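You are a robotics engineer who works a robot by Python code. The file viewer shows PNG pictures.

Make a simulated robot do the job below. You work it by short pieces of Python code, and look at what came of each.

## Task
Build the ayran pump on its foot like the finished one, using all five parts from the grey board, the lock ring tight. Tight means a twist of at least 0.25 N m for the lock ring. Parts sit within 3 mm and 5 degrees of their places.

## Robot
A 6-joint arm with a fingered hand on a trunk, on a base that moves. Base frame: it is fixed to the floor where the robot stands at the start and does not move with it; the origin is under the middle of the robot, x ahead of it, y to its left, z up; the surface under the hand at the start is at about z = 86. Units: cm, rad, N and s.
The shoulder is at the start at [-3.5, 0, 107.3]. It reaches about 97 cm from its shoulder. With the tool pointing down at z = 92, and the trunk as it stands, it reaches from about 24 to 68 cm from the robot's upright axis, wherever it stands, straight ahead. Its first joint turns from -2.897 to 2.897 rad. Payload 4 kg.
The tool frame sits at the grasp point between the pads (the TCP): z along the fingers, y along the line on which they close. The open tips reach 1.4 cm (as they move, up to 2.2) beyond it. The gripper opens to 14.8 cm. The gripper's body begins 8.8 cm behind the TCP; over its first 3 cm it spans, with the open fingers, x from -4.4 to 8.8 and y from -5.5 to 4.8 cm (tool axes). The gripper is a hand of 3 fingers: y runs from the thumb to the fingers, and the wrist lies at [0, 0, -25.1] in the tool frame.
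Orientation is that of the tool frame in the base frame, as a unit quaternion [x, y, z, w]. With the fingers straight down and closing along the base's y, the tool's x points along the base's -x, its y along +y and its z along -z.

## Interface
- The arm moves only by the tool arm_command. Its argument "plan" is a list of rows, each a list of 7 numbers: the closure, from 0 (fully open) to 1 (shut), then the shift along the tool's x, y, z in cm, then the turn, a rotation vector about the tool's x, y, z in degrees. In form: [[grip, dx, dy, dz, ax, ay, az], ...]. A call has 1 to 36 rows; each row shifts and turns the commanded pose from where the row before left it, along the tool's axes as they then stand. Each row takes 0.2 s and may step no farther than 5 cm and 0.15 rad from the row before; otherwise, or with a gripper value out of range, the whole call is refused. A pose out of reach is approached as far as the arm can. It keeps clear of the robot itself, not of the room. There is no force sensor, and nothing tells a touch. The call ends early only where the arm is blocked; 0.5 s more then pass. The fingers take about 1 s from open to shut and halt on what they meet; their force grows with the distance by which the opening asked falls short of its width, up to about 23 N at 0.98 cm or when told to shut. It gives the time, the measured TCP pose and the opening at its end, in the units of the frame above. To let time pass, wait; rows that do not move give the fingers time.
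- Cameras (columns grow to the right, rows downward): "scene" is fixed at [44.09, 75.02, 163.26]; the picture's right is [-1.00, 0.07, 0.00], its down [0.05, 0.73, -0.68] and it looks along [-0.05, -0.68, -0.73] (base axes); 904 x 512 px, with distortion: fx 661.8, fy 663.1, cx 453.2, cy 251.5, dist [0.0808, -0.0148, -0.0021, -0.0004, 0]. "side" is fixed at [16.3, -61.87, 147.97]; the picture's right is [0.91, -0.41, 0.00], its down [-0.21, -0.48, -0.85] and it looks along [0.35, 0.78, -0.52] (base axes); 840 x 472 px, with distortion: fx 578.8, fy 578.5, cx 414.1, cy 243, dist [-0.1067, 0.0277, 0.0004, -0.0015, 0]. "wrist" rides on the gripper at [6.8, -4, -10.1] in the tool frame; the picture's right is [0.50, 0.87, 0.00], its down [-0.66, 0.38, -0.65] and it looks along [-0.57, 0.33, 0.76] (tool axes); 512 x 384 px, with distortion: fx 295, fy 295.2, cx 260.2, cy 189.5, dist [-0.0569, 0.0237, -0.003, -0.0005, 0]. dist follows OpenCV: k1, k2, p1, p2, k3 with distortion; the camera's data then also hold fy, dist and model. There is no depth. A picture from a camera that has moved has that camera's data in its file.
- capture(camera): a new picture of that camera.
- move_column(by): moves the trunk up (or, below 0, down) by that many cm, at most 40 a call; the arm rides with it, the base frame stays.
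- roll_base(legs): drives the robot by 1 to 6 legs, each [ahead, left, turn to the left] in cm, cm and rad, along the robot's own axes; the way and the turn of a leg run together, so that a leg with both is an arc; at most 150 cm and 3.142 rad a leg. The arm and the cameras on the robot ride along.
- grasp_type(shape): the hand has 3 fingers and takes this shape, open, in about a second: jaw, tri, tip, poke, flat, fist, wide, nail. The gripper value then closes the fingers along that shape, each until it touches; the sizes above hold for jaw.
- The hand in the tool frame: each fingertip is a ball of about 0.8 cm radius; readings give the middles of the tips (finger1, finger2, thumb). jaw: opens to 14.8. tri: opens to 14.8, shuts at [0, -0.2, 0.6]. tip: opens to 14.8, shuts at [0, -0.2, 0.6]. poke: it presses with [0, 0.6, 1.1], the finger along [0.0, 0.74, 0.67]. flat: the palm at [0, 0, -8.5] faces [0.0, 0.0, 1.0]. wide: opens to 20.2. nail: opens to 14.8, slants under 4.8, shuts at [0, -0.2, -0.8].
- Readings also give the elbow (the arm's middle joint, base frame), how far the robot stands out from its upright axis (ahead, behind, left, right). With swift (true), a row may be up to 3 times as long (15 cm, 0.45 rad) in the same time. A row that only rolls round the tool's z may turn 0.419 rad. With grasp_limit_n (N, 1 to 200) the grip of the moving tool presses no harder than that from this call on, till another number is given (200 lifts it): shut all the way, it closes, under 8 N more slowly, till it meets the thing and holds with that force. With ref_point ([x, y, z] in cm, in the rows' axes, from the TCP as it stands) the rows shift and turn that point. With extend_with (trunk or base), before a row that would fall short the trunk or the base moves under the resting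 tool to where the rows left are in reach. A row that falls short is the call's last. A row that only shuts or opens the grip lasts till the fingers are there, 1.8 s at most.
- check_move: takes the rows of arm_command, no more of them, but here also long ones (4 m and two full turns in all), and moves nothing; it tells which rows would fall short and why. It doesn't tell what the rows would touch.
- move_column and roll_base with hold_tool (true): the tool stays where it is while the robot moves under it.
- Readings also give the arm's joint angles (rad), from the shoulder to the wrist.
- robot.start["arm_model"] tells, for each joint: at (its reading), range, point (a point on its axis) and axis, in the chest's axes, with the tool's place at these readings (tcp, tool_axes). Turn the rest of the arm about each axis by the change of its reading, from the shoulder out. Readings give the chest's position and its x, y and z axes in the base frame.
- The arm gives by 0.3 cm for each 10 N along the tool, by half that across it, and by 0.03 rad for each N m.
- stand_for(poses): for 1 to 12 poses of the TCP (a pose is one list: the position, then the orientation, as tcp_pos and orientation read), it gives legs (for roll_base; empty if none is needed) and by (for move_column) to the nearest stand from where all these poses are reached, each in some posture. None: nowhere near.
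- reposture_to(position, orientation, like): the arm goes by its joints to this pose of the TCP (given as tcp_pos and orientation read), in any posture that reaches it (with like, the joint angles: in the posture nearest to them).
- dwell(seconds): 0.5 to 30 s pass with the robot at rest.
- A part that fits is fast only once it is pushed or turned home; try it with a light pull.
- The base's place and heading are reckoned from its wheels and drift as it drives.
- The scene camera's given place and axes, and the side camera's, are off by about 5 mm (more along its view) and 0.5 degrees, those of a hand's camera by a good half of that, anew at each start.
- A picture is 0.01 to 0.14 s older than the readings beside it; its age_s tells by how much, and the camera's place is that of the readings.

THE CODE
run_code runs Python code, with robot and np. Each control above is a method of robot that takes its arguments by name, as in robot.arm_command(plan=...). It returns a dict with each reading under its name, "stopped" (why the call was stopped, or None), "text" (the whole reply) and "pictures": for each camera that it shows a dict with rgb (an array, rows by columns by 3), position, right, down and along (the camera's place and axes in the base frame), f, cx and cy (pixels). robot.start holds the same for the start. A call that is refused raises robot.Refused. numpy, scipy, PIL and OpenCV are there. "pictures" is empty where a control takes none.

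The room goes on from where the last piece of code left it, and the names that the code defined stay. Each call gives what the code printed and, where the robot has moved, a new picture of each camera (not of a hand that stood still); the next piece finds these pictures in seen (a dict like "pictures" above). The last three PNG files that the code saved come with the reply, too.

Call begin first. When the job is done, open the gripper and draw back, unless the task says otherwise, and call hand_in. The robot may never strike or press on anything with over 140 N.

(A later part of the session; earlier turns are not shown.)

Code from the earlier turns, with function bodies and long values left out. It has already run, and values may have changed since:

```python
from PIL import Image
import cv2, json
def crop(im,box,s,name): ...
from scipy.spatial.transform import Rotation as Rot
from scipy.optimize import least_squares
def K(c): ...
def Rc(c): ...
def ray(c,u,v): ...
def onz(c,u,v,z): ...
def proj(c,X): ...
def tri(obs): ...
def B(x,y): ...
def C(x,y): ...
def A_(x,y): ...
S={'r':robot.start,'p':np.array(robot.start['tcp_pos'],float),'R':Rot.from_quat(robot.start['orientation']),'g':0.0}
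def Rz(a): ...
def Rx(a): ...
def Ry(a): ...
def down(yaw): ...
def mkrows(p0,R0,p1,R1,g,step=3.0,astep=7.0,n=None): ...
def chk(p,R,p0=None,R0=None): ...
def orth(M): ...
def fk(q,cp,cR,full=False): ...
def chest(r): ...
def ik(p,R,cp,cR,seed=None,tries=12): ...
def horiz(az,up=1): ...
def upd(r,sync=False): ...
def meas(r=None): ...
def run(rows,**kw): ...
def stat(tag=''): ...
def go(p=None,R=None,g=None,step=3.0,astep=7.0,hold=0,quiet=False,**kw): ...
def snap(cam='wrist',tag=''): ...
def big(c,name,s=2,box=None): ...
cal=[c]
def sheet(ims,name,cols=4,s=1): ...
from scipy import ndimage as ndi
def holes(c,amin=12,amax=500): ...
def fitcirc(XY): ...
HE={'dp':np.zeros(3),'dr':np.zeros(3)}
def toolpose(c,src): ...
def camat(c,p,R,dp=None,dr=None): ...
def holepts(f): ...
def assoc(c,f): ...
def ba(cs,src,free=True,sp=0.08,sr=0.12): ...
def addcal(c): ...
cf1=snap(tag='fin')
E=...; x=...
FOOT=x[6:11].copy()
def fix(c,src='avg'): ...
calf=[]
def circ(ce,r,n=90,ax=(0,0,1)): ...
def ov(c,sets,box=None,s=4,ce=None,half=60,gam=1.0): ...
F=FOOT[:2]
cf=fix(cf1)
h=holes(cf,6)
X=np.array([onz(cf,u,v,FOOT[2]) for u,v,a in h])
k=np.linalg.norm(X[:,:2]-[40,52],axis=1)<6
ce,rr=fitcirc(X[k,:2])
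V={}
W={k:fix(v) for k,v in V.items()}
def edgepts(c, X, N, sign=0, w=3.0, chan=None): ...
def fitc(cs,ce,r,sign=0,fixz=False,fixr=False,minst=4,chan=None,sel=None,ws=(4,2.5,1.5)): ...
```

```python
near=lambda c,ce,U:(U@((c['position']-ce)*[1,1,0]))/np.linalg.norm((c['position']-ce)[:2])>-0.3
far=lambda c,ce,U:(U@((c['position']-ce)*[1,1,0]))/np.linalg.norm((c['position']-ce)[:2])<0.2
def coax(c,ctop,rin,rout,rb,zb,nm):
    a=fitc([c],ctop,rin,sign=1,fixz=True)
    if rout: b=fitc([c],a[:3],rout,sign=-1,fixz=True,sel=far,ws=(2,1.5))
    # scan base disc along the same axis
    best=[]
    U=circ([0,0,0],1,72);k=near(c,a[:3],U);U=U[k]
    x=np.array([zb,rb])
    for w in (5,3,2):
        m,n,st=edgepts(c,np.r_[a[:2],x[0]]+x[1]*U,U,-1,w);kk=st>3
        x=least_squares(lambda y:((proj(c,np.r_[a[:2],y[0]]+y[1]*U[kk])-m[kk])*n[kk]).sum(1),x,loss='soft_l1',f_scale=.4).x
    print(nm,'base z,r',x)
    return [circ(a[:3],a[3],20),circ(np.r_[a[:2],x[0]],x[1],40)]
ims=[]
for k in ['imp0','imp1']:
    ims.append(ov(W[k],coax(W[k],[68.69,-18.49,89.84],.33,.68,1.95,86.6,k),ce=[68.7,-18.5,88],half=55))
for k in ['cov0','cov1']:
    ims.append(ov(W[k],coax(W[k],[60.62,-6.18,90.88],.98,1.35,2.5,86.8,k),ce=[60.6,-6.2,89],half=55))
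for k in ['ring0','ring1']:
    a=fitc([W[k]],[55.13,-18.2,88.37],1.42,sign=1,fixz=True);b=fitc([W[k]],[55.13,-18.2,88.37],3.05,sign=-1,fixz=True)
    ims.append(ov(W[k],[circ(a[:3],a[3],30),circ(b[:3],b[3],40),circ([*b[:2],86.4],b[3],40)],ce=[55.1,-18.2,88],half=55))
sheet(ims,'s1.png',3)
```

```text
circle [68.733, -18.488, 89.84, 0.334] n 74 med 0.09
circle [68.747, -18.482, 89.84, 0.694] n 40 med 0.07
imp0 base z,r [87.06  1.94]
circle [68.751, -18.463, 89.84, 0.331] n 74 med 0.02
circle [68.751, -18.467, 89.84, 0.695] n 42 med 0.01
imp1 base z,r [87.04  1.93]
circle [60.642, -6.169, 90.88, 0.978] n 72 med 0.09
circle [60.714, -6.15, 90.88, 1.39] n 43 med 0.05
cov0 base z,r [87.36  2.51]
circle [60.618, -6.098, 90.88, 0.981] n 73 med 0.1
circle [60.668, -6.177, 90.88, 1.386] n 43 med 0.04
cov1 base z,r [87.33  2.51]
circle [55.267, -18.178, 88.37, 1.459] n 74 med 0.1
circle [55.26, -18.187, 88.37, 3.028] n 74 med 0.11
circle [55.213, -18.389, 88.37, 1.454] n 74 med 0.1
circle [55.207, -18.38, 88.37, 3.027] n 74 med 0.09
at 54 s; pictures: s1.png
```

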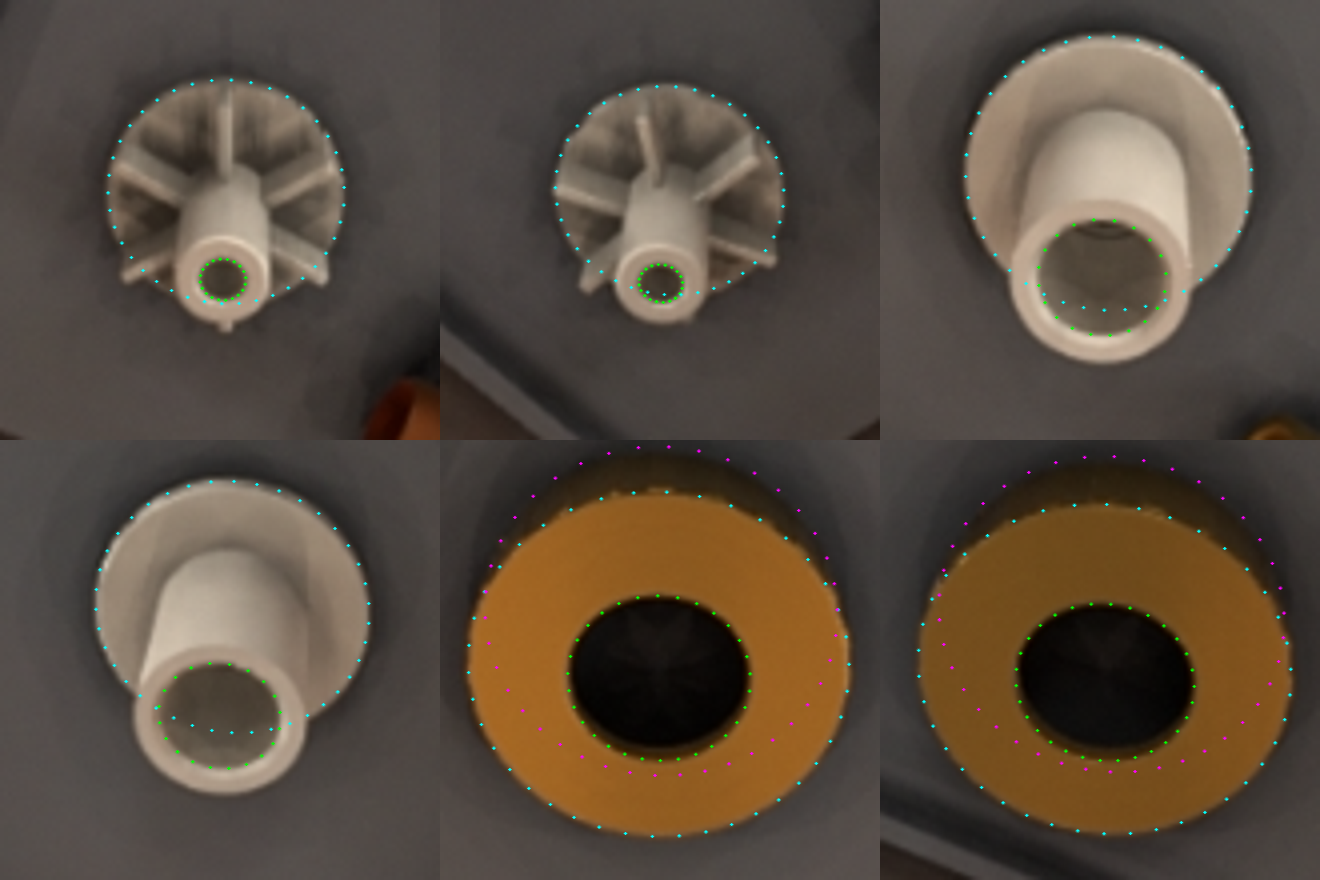

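```python
go((64,-18,98),down(0))
def grip(g,n=1,**kw):
    r=run([[float(g),0,0,0,0,0,0]]*n,**kw);print('g',g,'w',r['width'],r['fingertips']);return r
r=robot.grasp_type(shape='tri');S['r']=r;print(r['text'])
TAB=[];ims=[]
for g in [0.2,0.4,0.5,0.6,0.7,0.8,0.9,1.0]:
    r=grip(g,2);TAB.append((g,r['width'],r['fingertips']))
    if g in (0.5,0.8,0.9,1.0): ims.append(snap(tag='fing'))
sheet(ims,'s1.png',2)
```

```text
tcp [ 64.21 -17.88  98.29] err [0.21 0.12 0.29] rot err(base,deg) [ 0.   -0.    0.11] w 14.79 q [ 0.41  0.64  0.    1.1   0.07  1.24 -2.  ] t 57.3
clock: 58.2
tcp_pos: [64.19, -17.9, 98.26]
orientation: [-0.001, 1.0, -0.001, 0.0]
width: 14.79
shape: tri
fingertips: [[7.15, 4.04, 0.6], [-7.14, 4.07, 0.6], [-0.03, -8.2, 0.54]]
joint angles: [0.405, 0.641, 0.0, 1.103, 0.072, 1.243, -1.991]
elbow: [32.91, -4.27, 130.84]
trunk travel left (down, up): [-22.5, 9.2]
robot x, y, heading: [9.06, 5.47, -0.002]
stands out: [63.6, 30.2, 34.8, 32.7]
chest position: [2.38, 5.74, 107.67]
chest axes: [[0.9857, 0.0002, -0.1686], [-0.0002, 1.0, 0.0], [0.1686, 0.0, 0.9857]]
g 0.2 w 11.8 [[5.8, 3.42, 0.53], [-5.93, 3.39, 0.61], [-0.08, -6.69, 0.62]]
g 0.4 w 8.82 [[4.5, 2.68, 0.64], [-4.49, 2.57, 0.55], [0.04, -5.12, 0.57]]
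g 0.5 w 7.38 [[3.9, 2.25, 0.55], [-3.93, 2.22, 0.57], [0.05, -4.45, 0.61]]
g 0.6 w 5.72 [[3.23, 2.03, 0.56], [-3.18, 1.93, 0.61], [-0.06, -3.72, 0.63]]
g 0.7 w 4.37 [[2.55, 1.45, 0.57], [-2.55, 1.51, 0.55], [-0.08, -3.02, 0.57]]
g 0.8 w 2.99 [[1.93, 1.18, 0.58], [-2.01, 1.13, 0.7], [0.02, -2.24, 0.53]]
g 0.9 w 1.42 [[1.01, 0.7, 0.53], [-1.11, 0.77, 0.5], [0.09, -1.41, 0.55]]
g 1.0 w 0.0 [[0.44, 0.32, 0.62], [-0.48, 0.38, 0.56], [0.04, -0.5, 0.56]]
at 69 s; pictures: scene, wrist, side, s1.png
```

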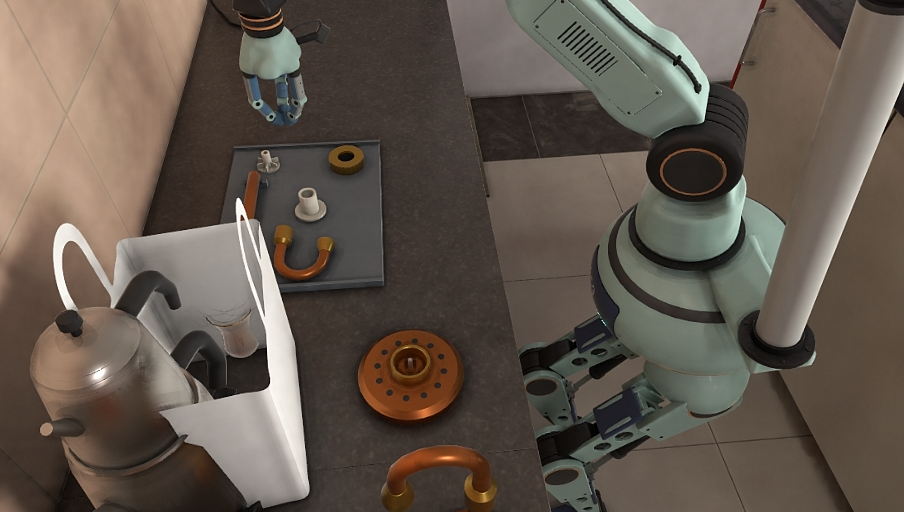

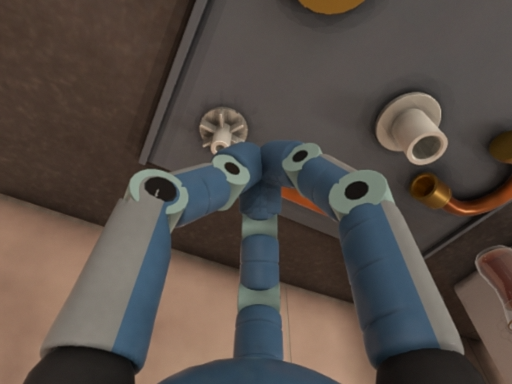

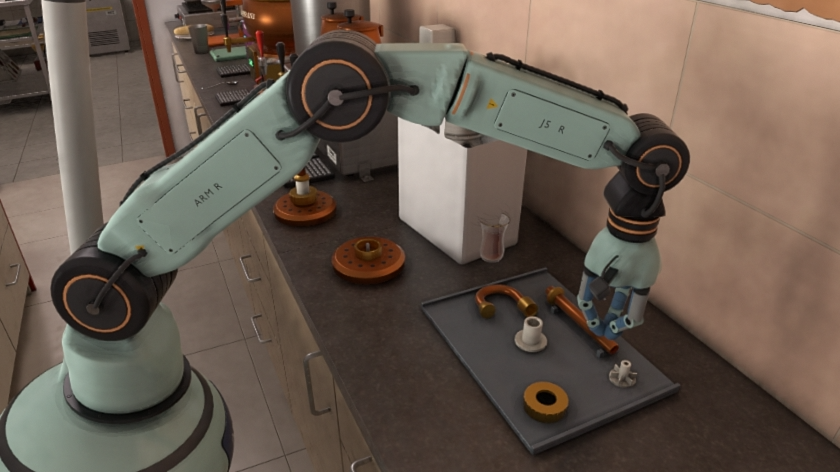

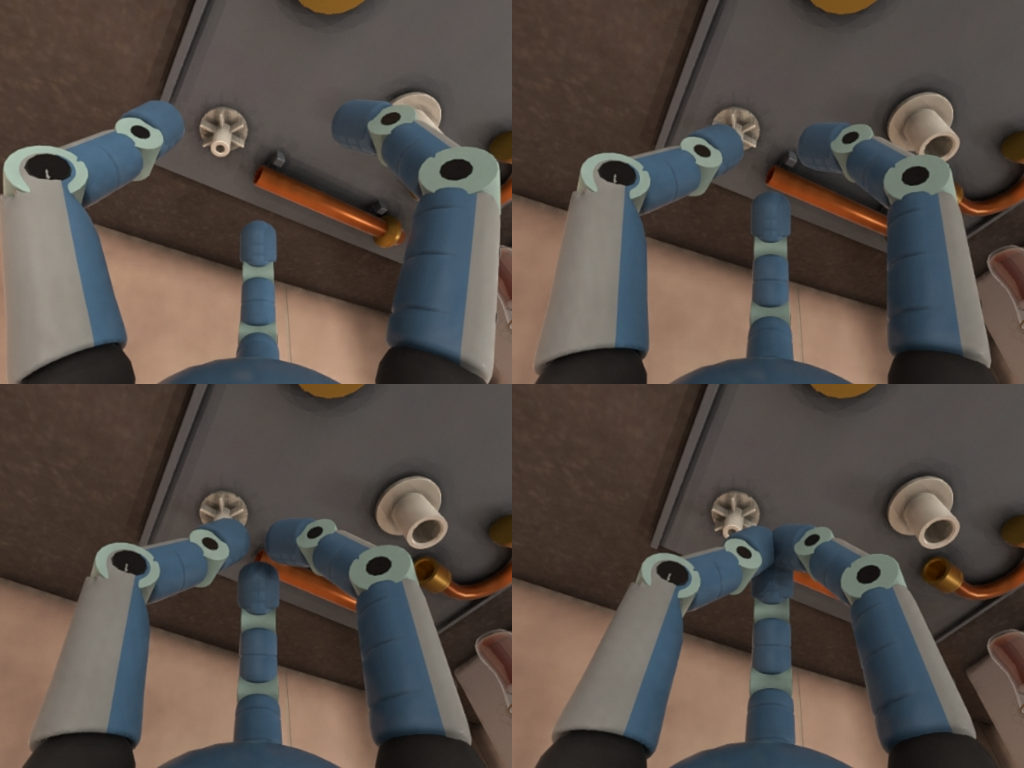

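```python
grip(0.7)
go((68.65,-18.6,96),down(0),quiet=True)
go((68.65,-18.6,92.0),down(0),step=1.5,hold=1)
c=snap(tag='imp');d=fix(c,'cmd')
a=fitc([d],[68.65,-18.6,89.7],.33,sign=1,fixz=True)
d2=fix(c);a2=fitc([d2],[68.74,-18.48,89.84],.33,sign=1,fixz=True)
print('tool',toolpose(c,'avg')[0])
sheet([ov(d,[circ(a[:3],a[3],20),circ(a[:3],.695,20),circ([*a[:2],a[2]-2.8],1.93,40)],ce=[68.7,-18.5,89],half=80,s=5)],'s1.png',1)
```

```text
g 0.7 w 4.53 [[2.62, 1.5, 0.6], [-2.57, 1.55, 0.59], [0.01, -3.05, 0.62]]
 tcp [ 68.66 -18.44  92.18] err [0.01 0.16 0.18] rot err(base,deg) [ 0.23  0.   -0.11] w 4.53 q [ 0.38  0.85  0.    0.87  0.07  1.26 -1.97] t 71.6
circle [68.842, -18.675, 89.7, 0.337] n 74 med 0.06
circle [68.761, -18.514, 89.84, 0.336] n 74 med 0.09
tool [ 68.56 -18.45  92.15]
at 72 s; pictures: scene, wrist, side, s1.png
```

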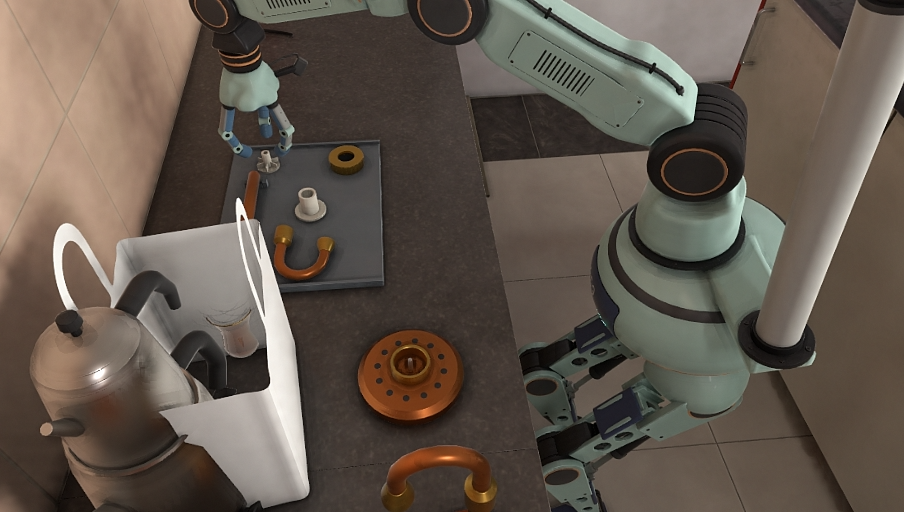

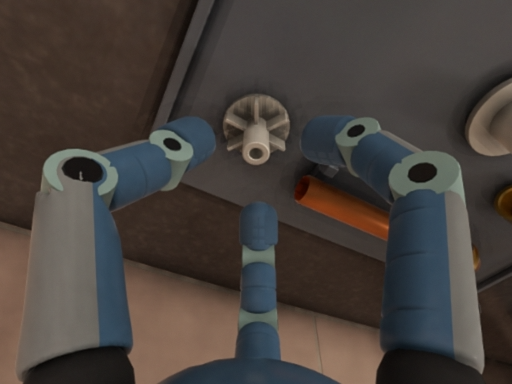

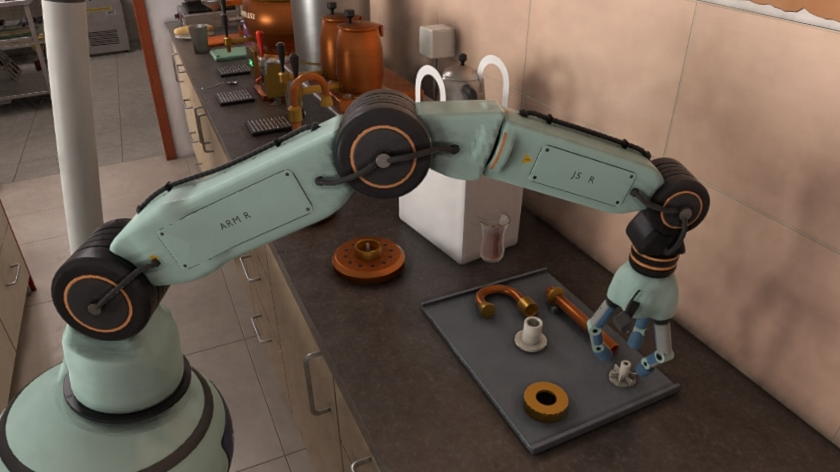

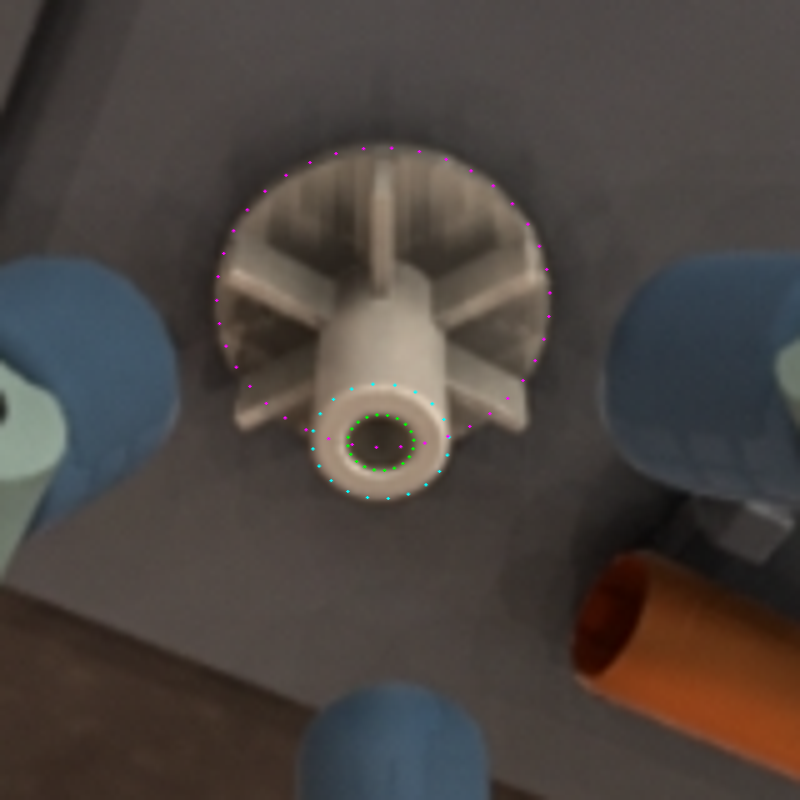

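```python
go((68.82,-18.66,91.0),g=0.78,step=1,hold=1)
go((68.82,-18.66,89.75),step=0.7,hold=1)
c0=snap(tag='imp')
grip(0.86,2)
grip(1.0,2,grasp_limit_n=7);stat()
c1=snap(tag='imp')
sheet([ov(fix(c),[],box=(180,100,340,260),s=4) for c in (c0,c1)],'s1.png',2)
```

```text
tcp [ 68.88 -18.55  91.16] err [0.06 0.11 0.16] rot err(base,deg) [ 0.   -0.11 -0.11] w 3.22 q [ 0.38  0.87  0.    0.86  0.07  1.25 -1.97] t 72.7
 tcp [ 68.91 -18.52  89.88] err [0.09 0.14 0.13] rot err(base,deg) [ 0.    0.   -0.11] w 3.23 q [ 0.38  0.88  0.    0.88  0.07  1.23 -1.97] t 73.5
g 0.86 w 2.08 [[1.51, 0.88, 0.55], [-1.48, 0.88, 0.59], [0.02, -1.74, 0.56]]
g 1.0 w 1.04 [[1.13, 0.62, 0.54], [-1.11, 0.56, 0.52], [-0.01, -1.18, 0.62]]
 tcp [ 68.91 -18.49  89.89] err [0.09 0.17 0.14] rot err(base,deg) [ 0.    0.   -0.11] w 1.04 q [ 0.38  0.88  0.    0.88  0.07  1.23 -1.97] t 75.9
at 76 s; pictures: scene, wrist, side, s1.png
```

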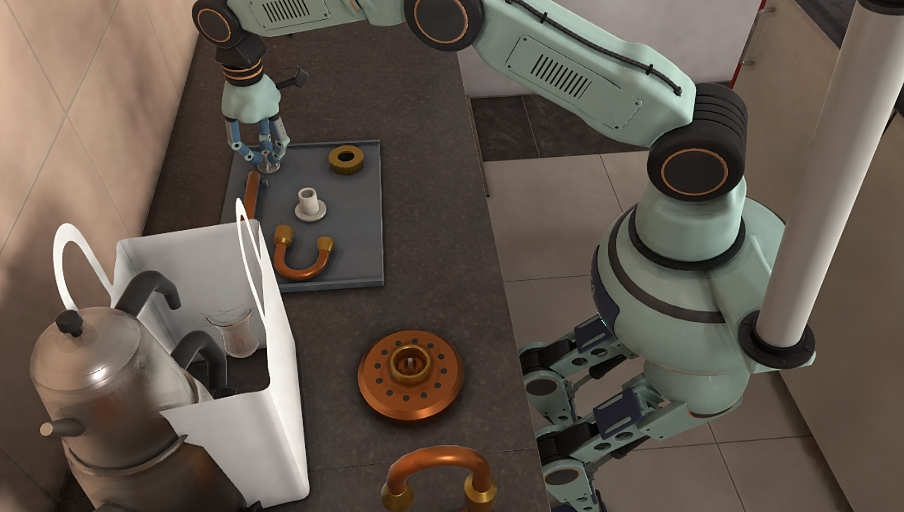

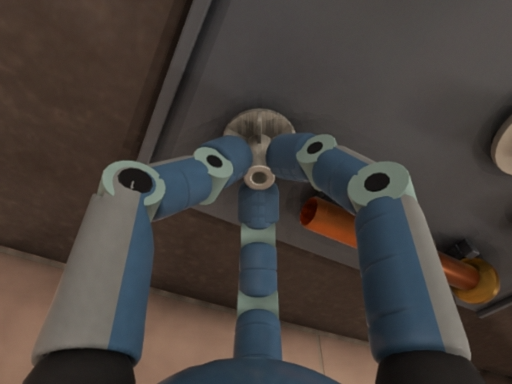

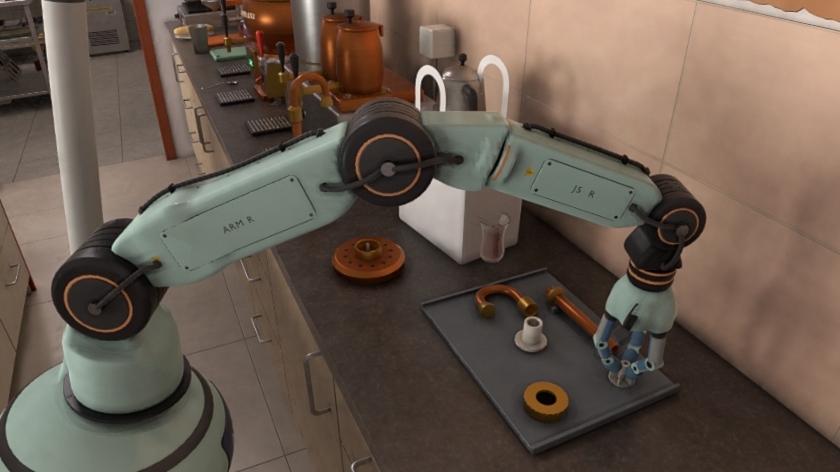

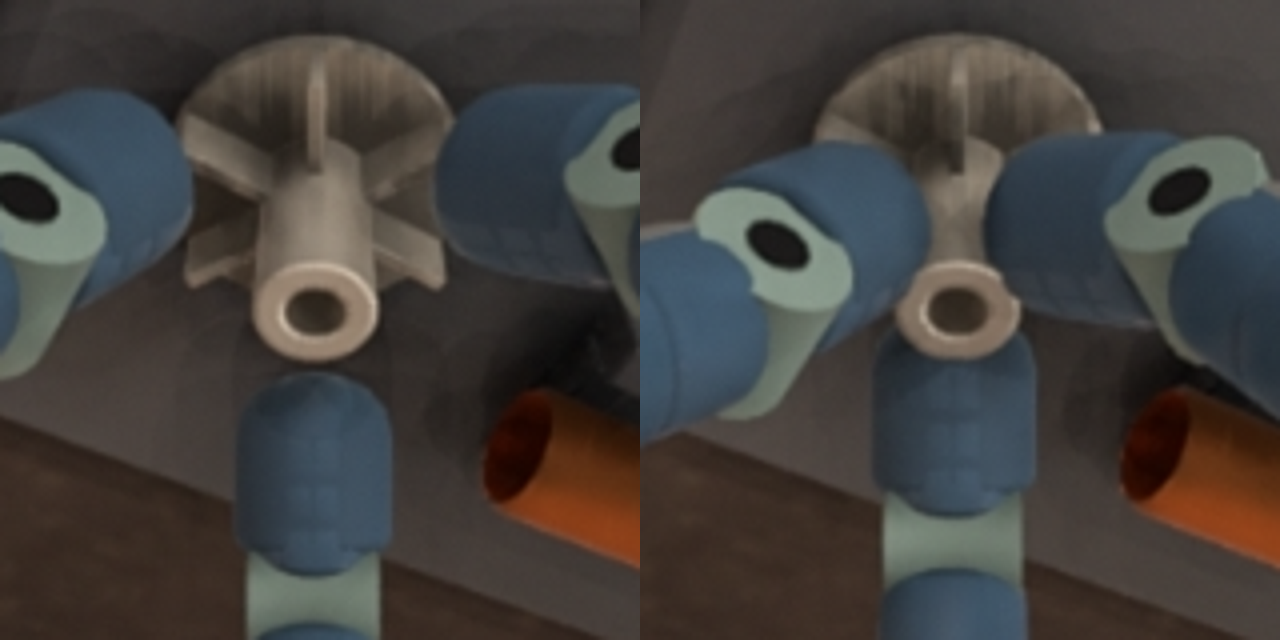

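```python
I0=Rot.identity()
def intool(c): return camat(c,np.zeros(3),I0)
go((68.82,-18.66,92.5),step=0.8,quiet=True)
go((64,-17,98),step=2);c2=snap(tag='imp')
go((46,8,100),step=2.5,quiet=True)
go((45.3,26.3,97),step=2.5,hold=1);c3=snap(tag='imp')
for c in (c1,c2,c3):
    t=intool(c);a=fitc([t],[0,0,0.05],.335,sign=1,fixz=True)
    U=circ([0,0,0],1,72);selb=lambda c,ce,U:(U@[.866,-.5,0])>0.45
    b=fitc([t],[0,0,2.85],1.93,sign=-1,fixz=True,fixr=True,sel=selb)
def footfit(c,src='avg',f=None):
    # PnP-like: where is the foot in the frame of the (assumed) tool pose
    f=FOOT if f is None else f
    d=fix(c,src);h=holes(c);H=holepts(f);uv=proj(d,H)
    D=np.linalg.norm(h[:,None,:2]-uv[None],axis=2);j=D.argmin(1);k=D.min(1)<10
    def res(x): return (proj(d,holepts([x[0],x[1],x[2],f[3],x[3]])[j[k]])-h[k,:2]).ravel()
    o=least_squares(res,[f[0],f[1],f[2],f[4]],loss='soft_l1',f_scale=.3)
    print('foot',src,o.x.round(3).tolist(),'n',k.sum(),'rms',o.fun.std().round(2));return o.x
footfit(c3,'cmd');footfit(c3,'avg')
big(c3,'s1.png',2)
```

```text
tcp [ 64.07 -16.89  98.13] err [0.07 0.11 0.13] rot err(base,deg) [ 0.   -0.11 -0.11] w 1.07 q [ 0.39  0.63  0.    1.13  0.07  1.23 -1.98] t 78.5
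 tcp [45.25 26.46 96.98] err [-0.05  0.16 -0.02] rot err(base,deg) [ 0.   -0.11 -0.11] w 1.1 q [-0.51  0.19  0.    1.93 -0.11  0.88 -0.99] t 83.6
circle [0.078, -0.029, 0.05, 0.336] n 74 med 0.07
circle [0.118, -0.026, 2.85, 1.93] n 27 med 0.16
circle [0.074, -0.027, 0.05, 0.337] n 74 med 0.09
circle [0.106, -0.027, 2.85, 1.93] n 27 med 0.02
circle [0.056, -0.007, 0.05, 0.336] n 74 med 0.08
circle [0.126, 0.0, 2.85, 1.93] n 27 med 0.03
foot cmd [45.337, 26.198, 88.537, -9.41] n 8 rms 0.06
foot avg [45.368, 26.415, 88.497, -9.492] n 8 rms 0.07
at 84 s; pictures: scene, wrist, side, s1.png
```

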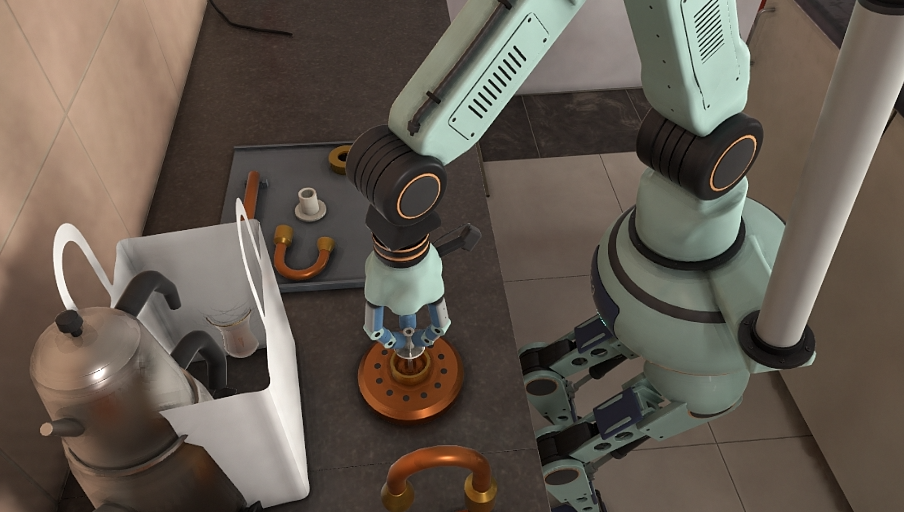

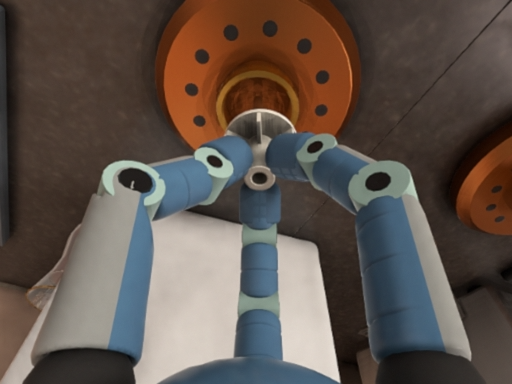

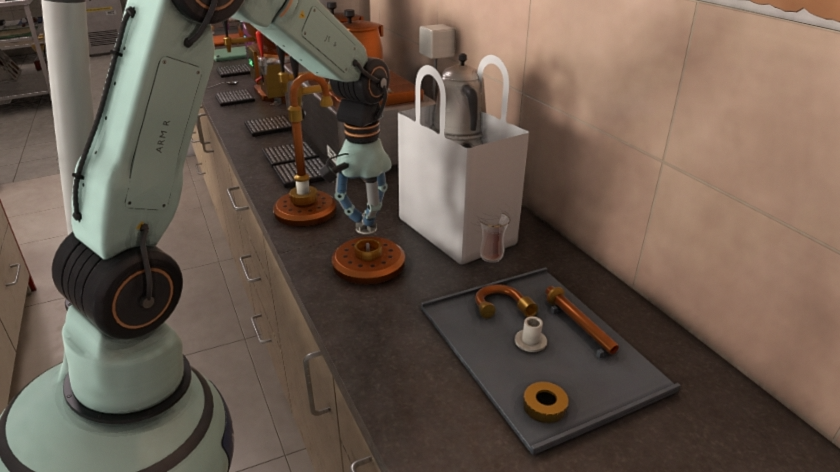

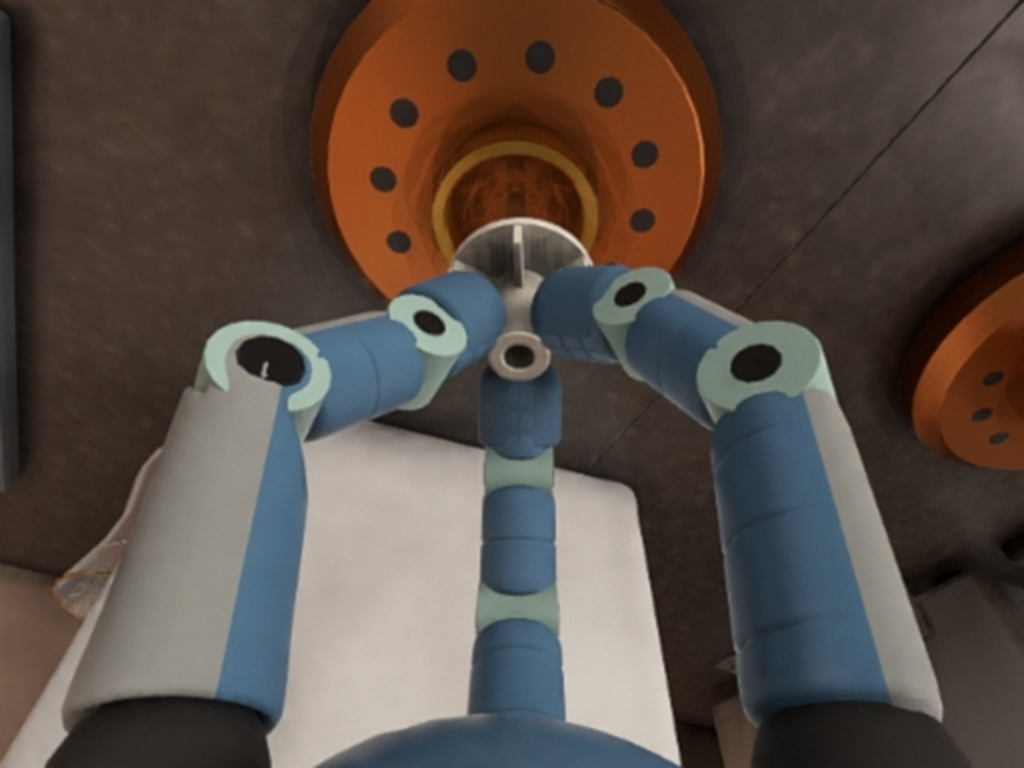

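```python
go((45.39,26.2,94.3),step=1,hold=2);c=snap(tag='imp')
f=footfit(c,'cmd')
t=intool(c);a=fitc([t],[0,0,0.05],.335,sign=1,fixz=True)
d=fix(c,'cmd')
sheet([ov(d,[circ([*f[:2],f[2]+1.86],2.5,40),circ([*f[:2],f[2]+1.86],2.1,40),circ([*f[:2],S['p'][2]-2.85],1.93,40)],box=(170,40,350,220),s=5)],'s1.png',1)
```

```text
tcp [45.49 26.29 94.32] err [0.1  0.09 0.02] rot err(base,deg) [ 0.   -0.11 -0.11] w 1.11 q [-0.5   0.23  0.    1.96 -0.11  0.81 -1.  ] t 84.7
foot cmd [45.279, 26.254, 88.532, -9.374] n 6 rms 0.08
circle [0.049, -0.016, 0.05, 0.335] n 74 med 0.09
at 85 s; pictures: scene, wrist, side, s1.png
```

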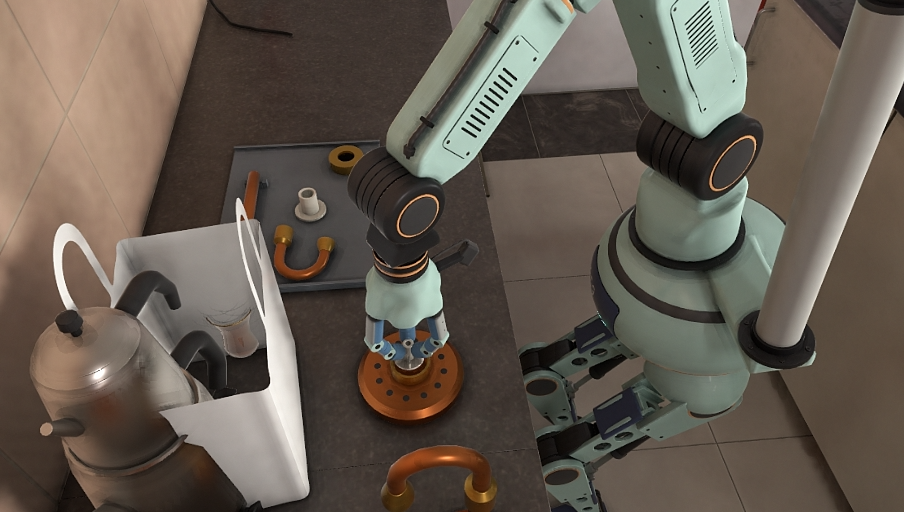

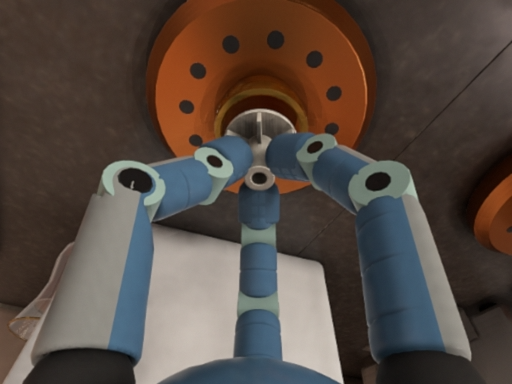

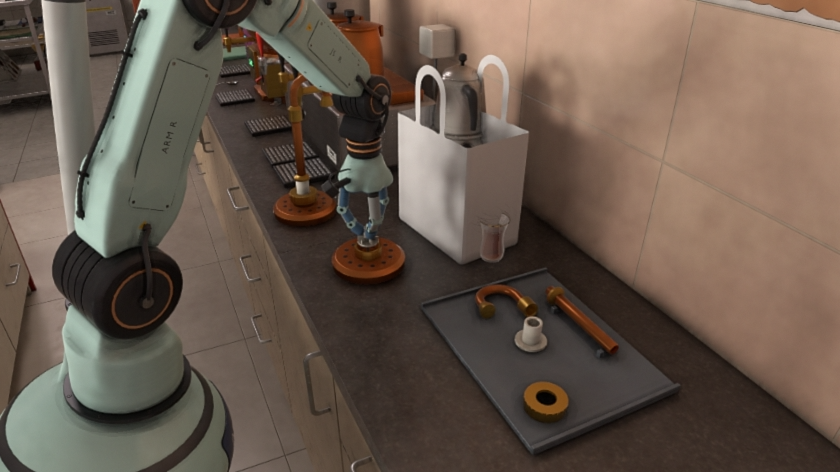

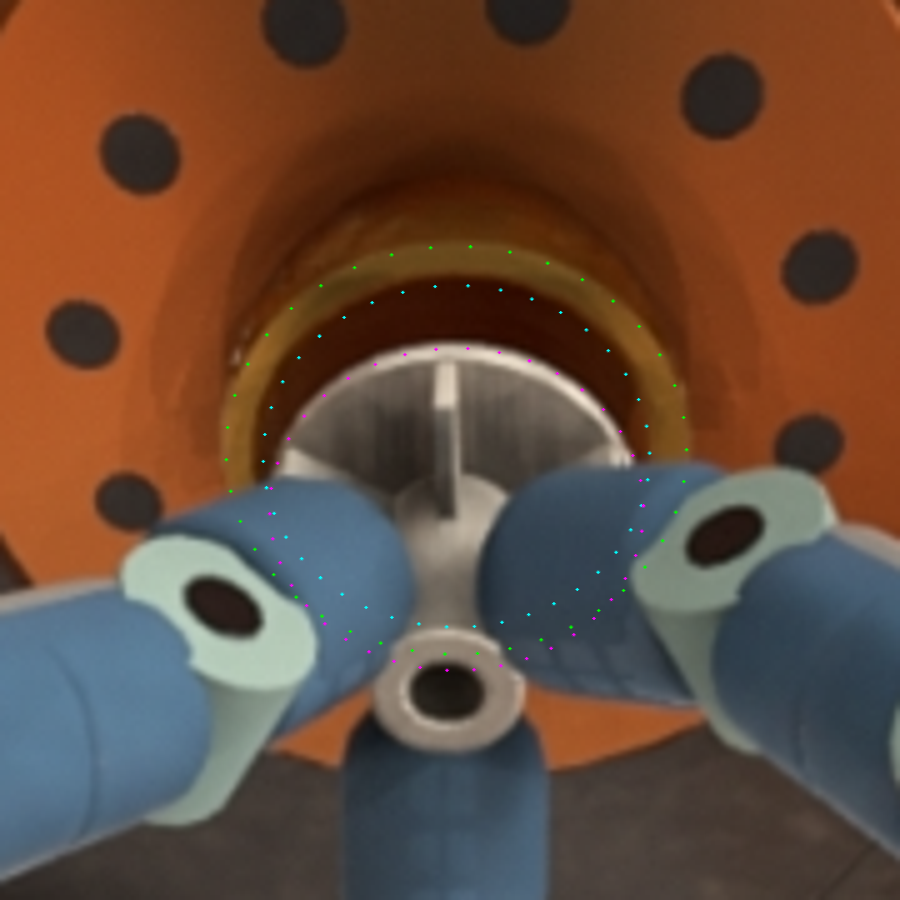

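```python
ims=[]
for z in [93.7,93.1,92.5]:
    go((45.33,26.25,z),step=0.3,hold=1);c=snap(tag='imp');f=footfit(c,'cmd')
    a=fitc([intool(c)],[0.05,0,0.05],.335,sign=1,fixz=True);ims.append(ov(fix(c),[],box=(170,40,350,220),s=3))
    if abs(a[0]-0.05)>0.12 or abs(a[1])>0.12: break
sheet(ims,'s1.png',3)
```

```text
tcp [45.46 26.48 93.65] err [ 0.13  0.23 -0.05] rot err(base,deg) [ 0.    0.   -0.11] w 1.11 q [-0.5   0.25  0.    1.96 -0.12  0.79 -0.99] t 85.6
foot cmd [45.249, 26.144, 88.597, -9.413] n 6 rms 0.12
circle [0.044, -0.007, 0.05, 0.332] n 74 med 0.09
 tcp [45.5  26.4  93.01] err [ 0.17  0.15 -0.09] rot err(base,deg) [ 0.    0.   -0.11] w 1.11 q [-0.5   0.26  0.    1.97 -0.12  0.78 -0.99] t 86.4
foot cmd [45.253, 26.241, 88.622, -9.422] n 6 rms 0.12
circle [0.044, -0.014, 0.05, 0.333] n 74 med 0.1
 tcp [45.44 26.28 92.44] err [ 0.11  0.03 -0.06] rot err(base,deg) [ 0.    0.   -0.11] w 1.11 q [-0.5   0.26  0.    1.97 -0.12  0.76 -0.99] t 87.2
foot cmd [45.262, 26.255, 88.603, -9.417] n 6 rms 0.1
circle [0.044, 0.008, 0.05, 0.334] n 74 med 0.1
at 87 s; pictures: scene, wrist, side, s1.png
```

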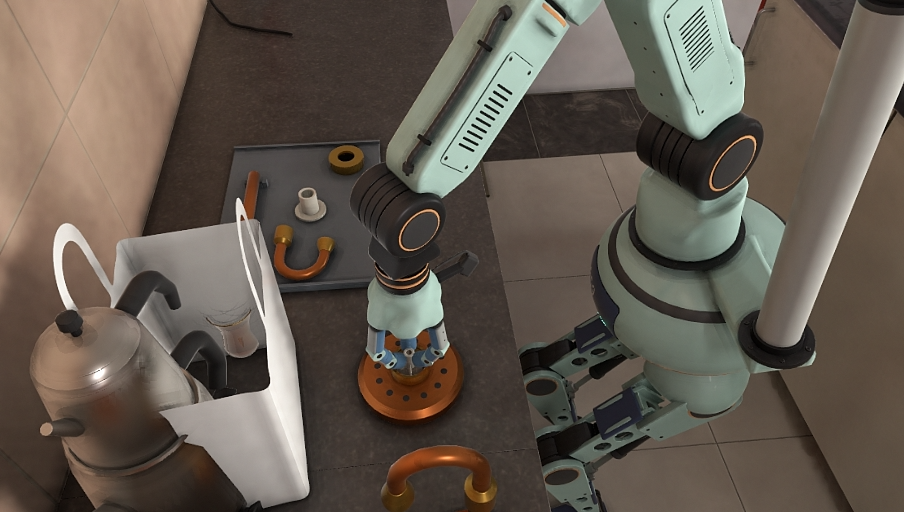

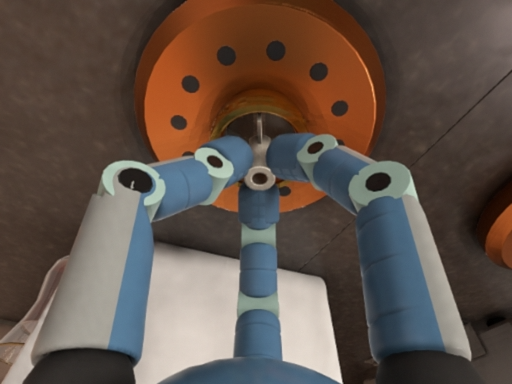

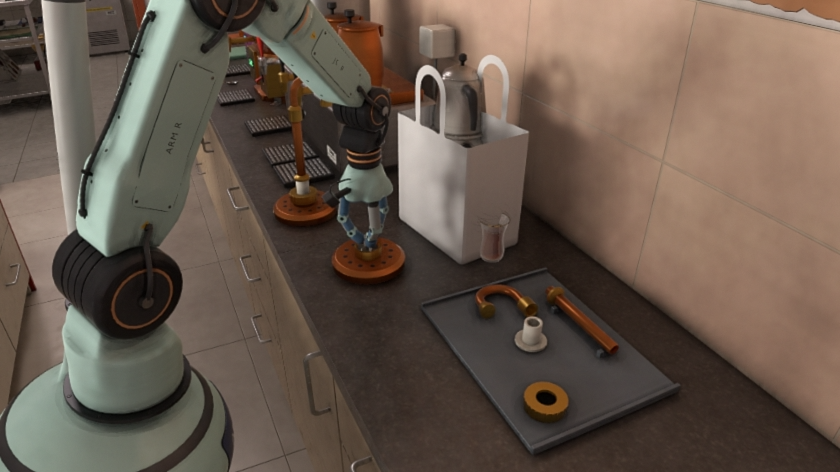

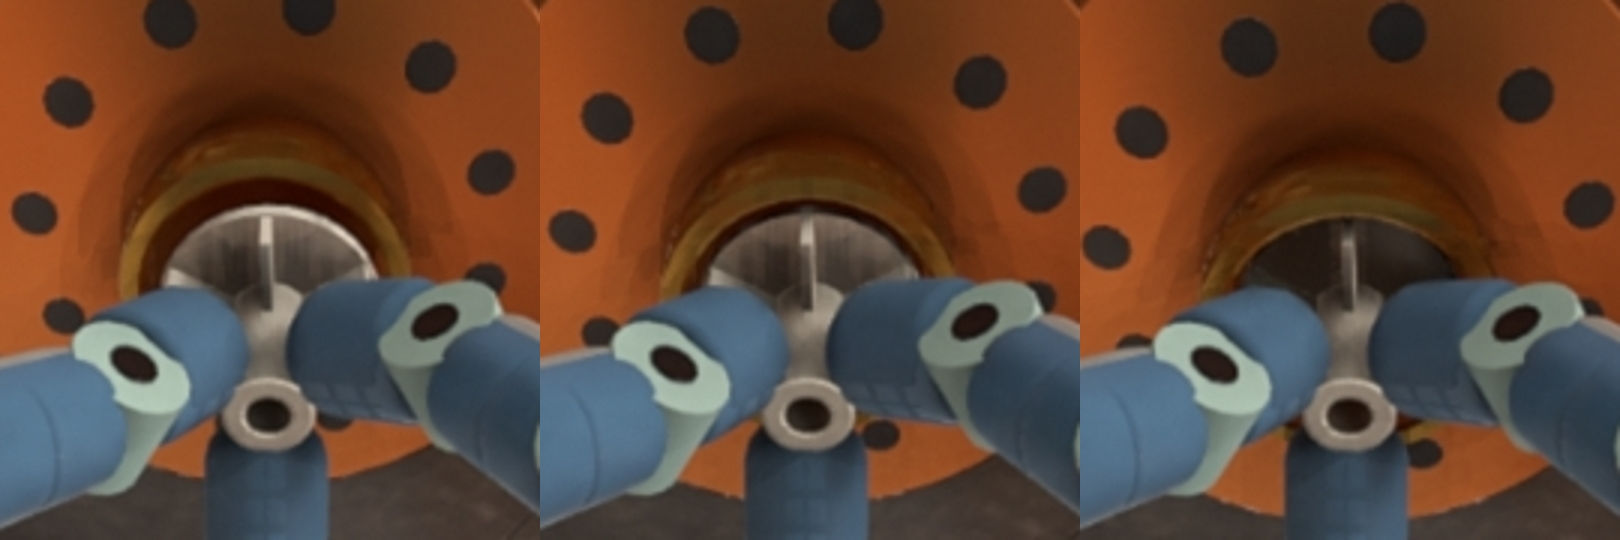

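```python
go((45.33,26.25,91.95),step=0.3,hold=1);c=snap(tag='imp');f=footfit(c,'cmd')
a=fitc([intool(c)],[0.05,0,0.05],.335,sign=1,fixz=True)
grip(0.82,3)
go((45.33,26.25,94),step=0.7,quiet=True)
go((45.33,26.25,95.5),g=0.5,step=1,hold=2);c=snap(tag='imp_in');f=footfit(c,'cmd')
def axis_z(c,xy,z0,r,sign=1,**kw):
    a=fitc([c],[*xy,z0],r,sign=sign,fixz=True,**kw)
    o=c['position'];d=a[:3]-o;t=((np.array(xy)-o[:2])@d[:2])/(d[:2]@d[:2]);X=o+t*d
    print(' on axis z',X[2].round(3),'miss',np.linalg.norm(X[:2]-xy).round(3),'r',(a[3]*t).round(3));return X[2]
d=fix(c,'cmd');z=axis_z(d,f[:2],91.5,.335);print('hub top over holes',z-f[2])
sheet([ov(d,[circ([*f[:2],z],.335,20)],box=(170,40,350,220),s=5)],'s1.png',1)
```

```text
tcp [45.33 26.41 91.92] err [ 0.    0.16 -0.03] rot err(base,deg) [ 0.    0.   -0.11] w 1.13 q [-0.5   0.27  0.    1.97 -0.12  0.75 -0.99] t 87.9
foot cmd [45.286, 26.212, 88.58, -9.455] n 6 rms 0.1
circle [0.046, 0.022, 0.05, 0.332] n 74 med 0.1
g 0.82 w 2.73 [[1.79, 1.09, 0.58], [-1.85, 1.09, 0.62], [-0.04, -2.12, 0.68]]
 tcp [45.41 26.3  95.36] err [ 0.08  0.05 -0.14] rot err(base,deg) [ 0.11 -0.11 -0.11] w 7.4 q [-0.5   0.21  0.    1.95 -0.11  0.84 -1.  ] t 91.2
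foot cmd [45.293, 26.268, 88.606, -9.401] n 11 rms 0.09
circle [45.303, 26.325, 91.5, 0.337] n 74 med 0.1
 on axis z 91.565 miss 0.044 r 0.335
hub top over holes 2.959213625352149
at 91 s; pictures: scene, wrist, side, s1.png
```

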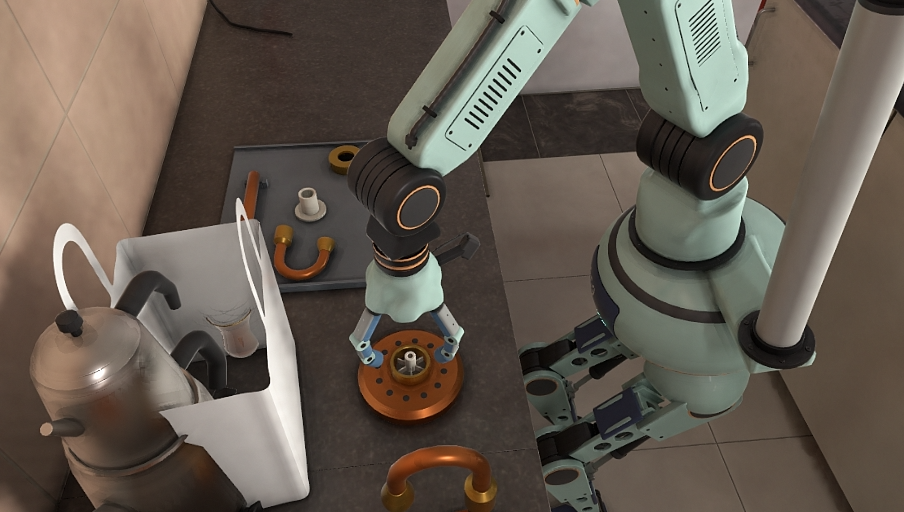

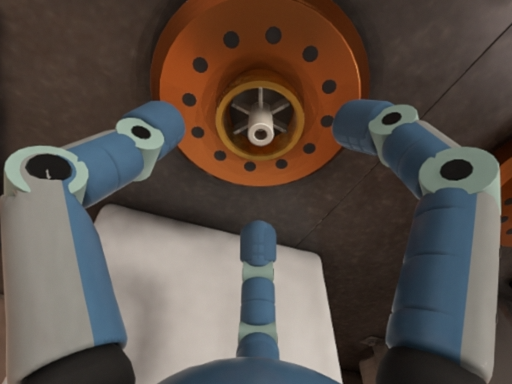

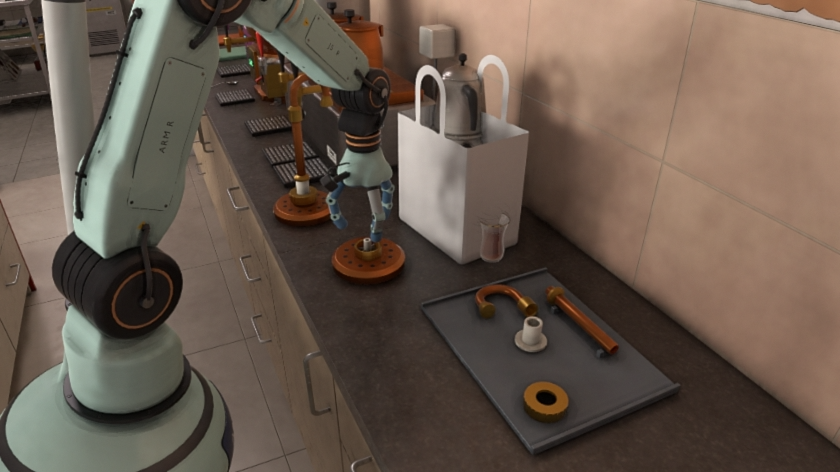

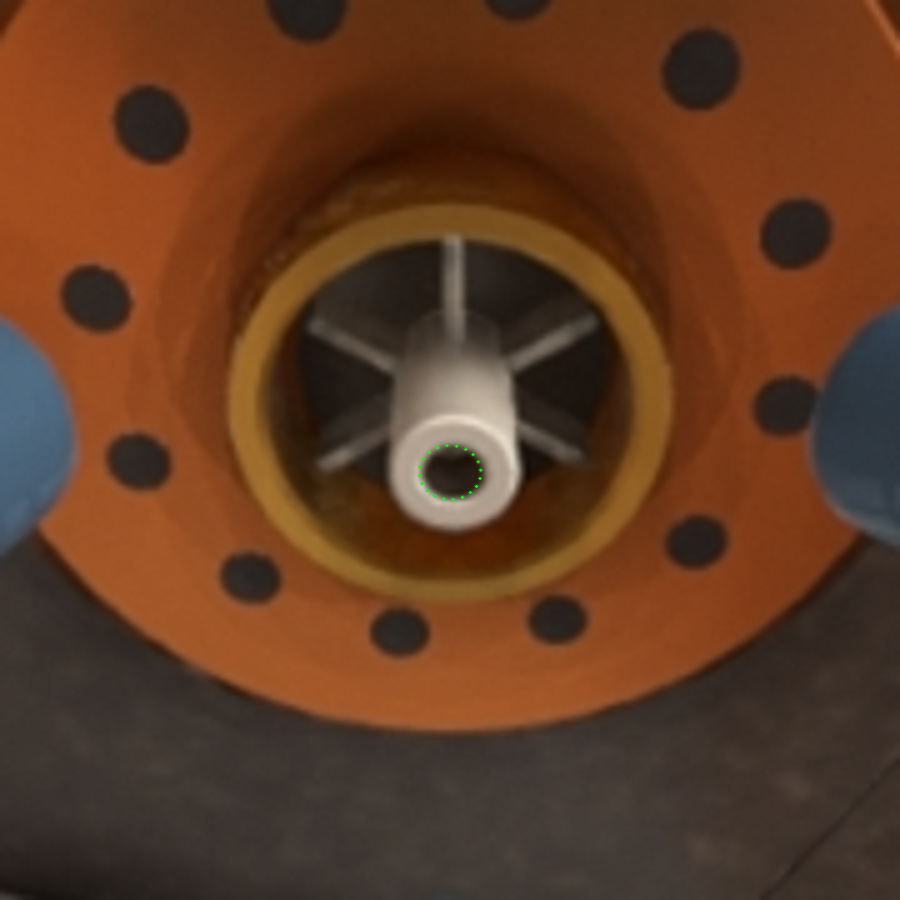

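```python
go((45.3,26.25,100),step=2,quiet=True)
go((48,6,100),quiet=True)
go((60.66,-6.28,98),g=0.6,quiet=True)
go((60.66,-6.28,93),step=1.5,hold=2)
c=snap(tag='cov');d=fix(c,'cmd')
selF=lambda c,ce,U:far(c,ce,U)
a=fitc([d],[60.66,-6.28,90.8],1.39,sign=-1,fixz=True,sel=far)
a1=fitc([d],[60.66,-6.28,90.8],.98,sign=1,fixz=True)
b=fitc([d],[60.66,-6.28,87.28],2.51,sign=-1,fixz=True,sel=near)
sheet([ov(d,[circ(a[:3],a[3],30),circ(b[:3],b[3],40)],box=(170,60,350,240),s=5)],'s1.png',1)
```

```text
tcp [60.73 -6.16 92.96] err [ 0.07  0.12 -0.04] rot err(base,deg) [ 0.    0.   -0.11] w 5.82 q [ 0.22  0.5   0.    1.51  0.05  0.97 -1.81] t 96.9
circle [60.684, -6.212, 90.8, 1.399] n 43 med 0.08
circle [60.612, -6.249, 90.8, 0.98] n 74 med 0.06
circle [60.563, -6.266, 87.28, 2.514] n 45 med 0.38
at 97 s; pictures: scene, wrist, side, s1.png
```

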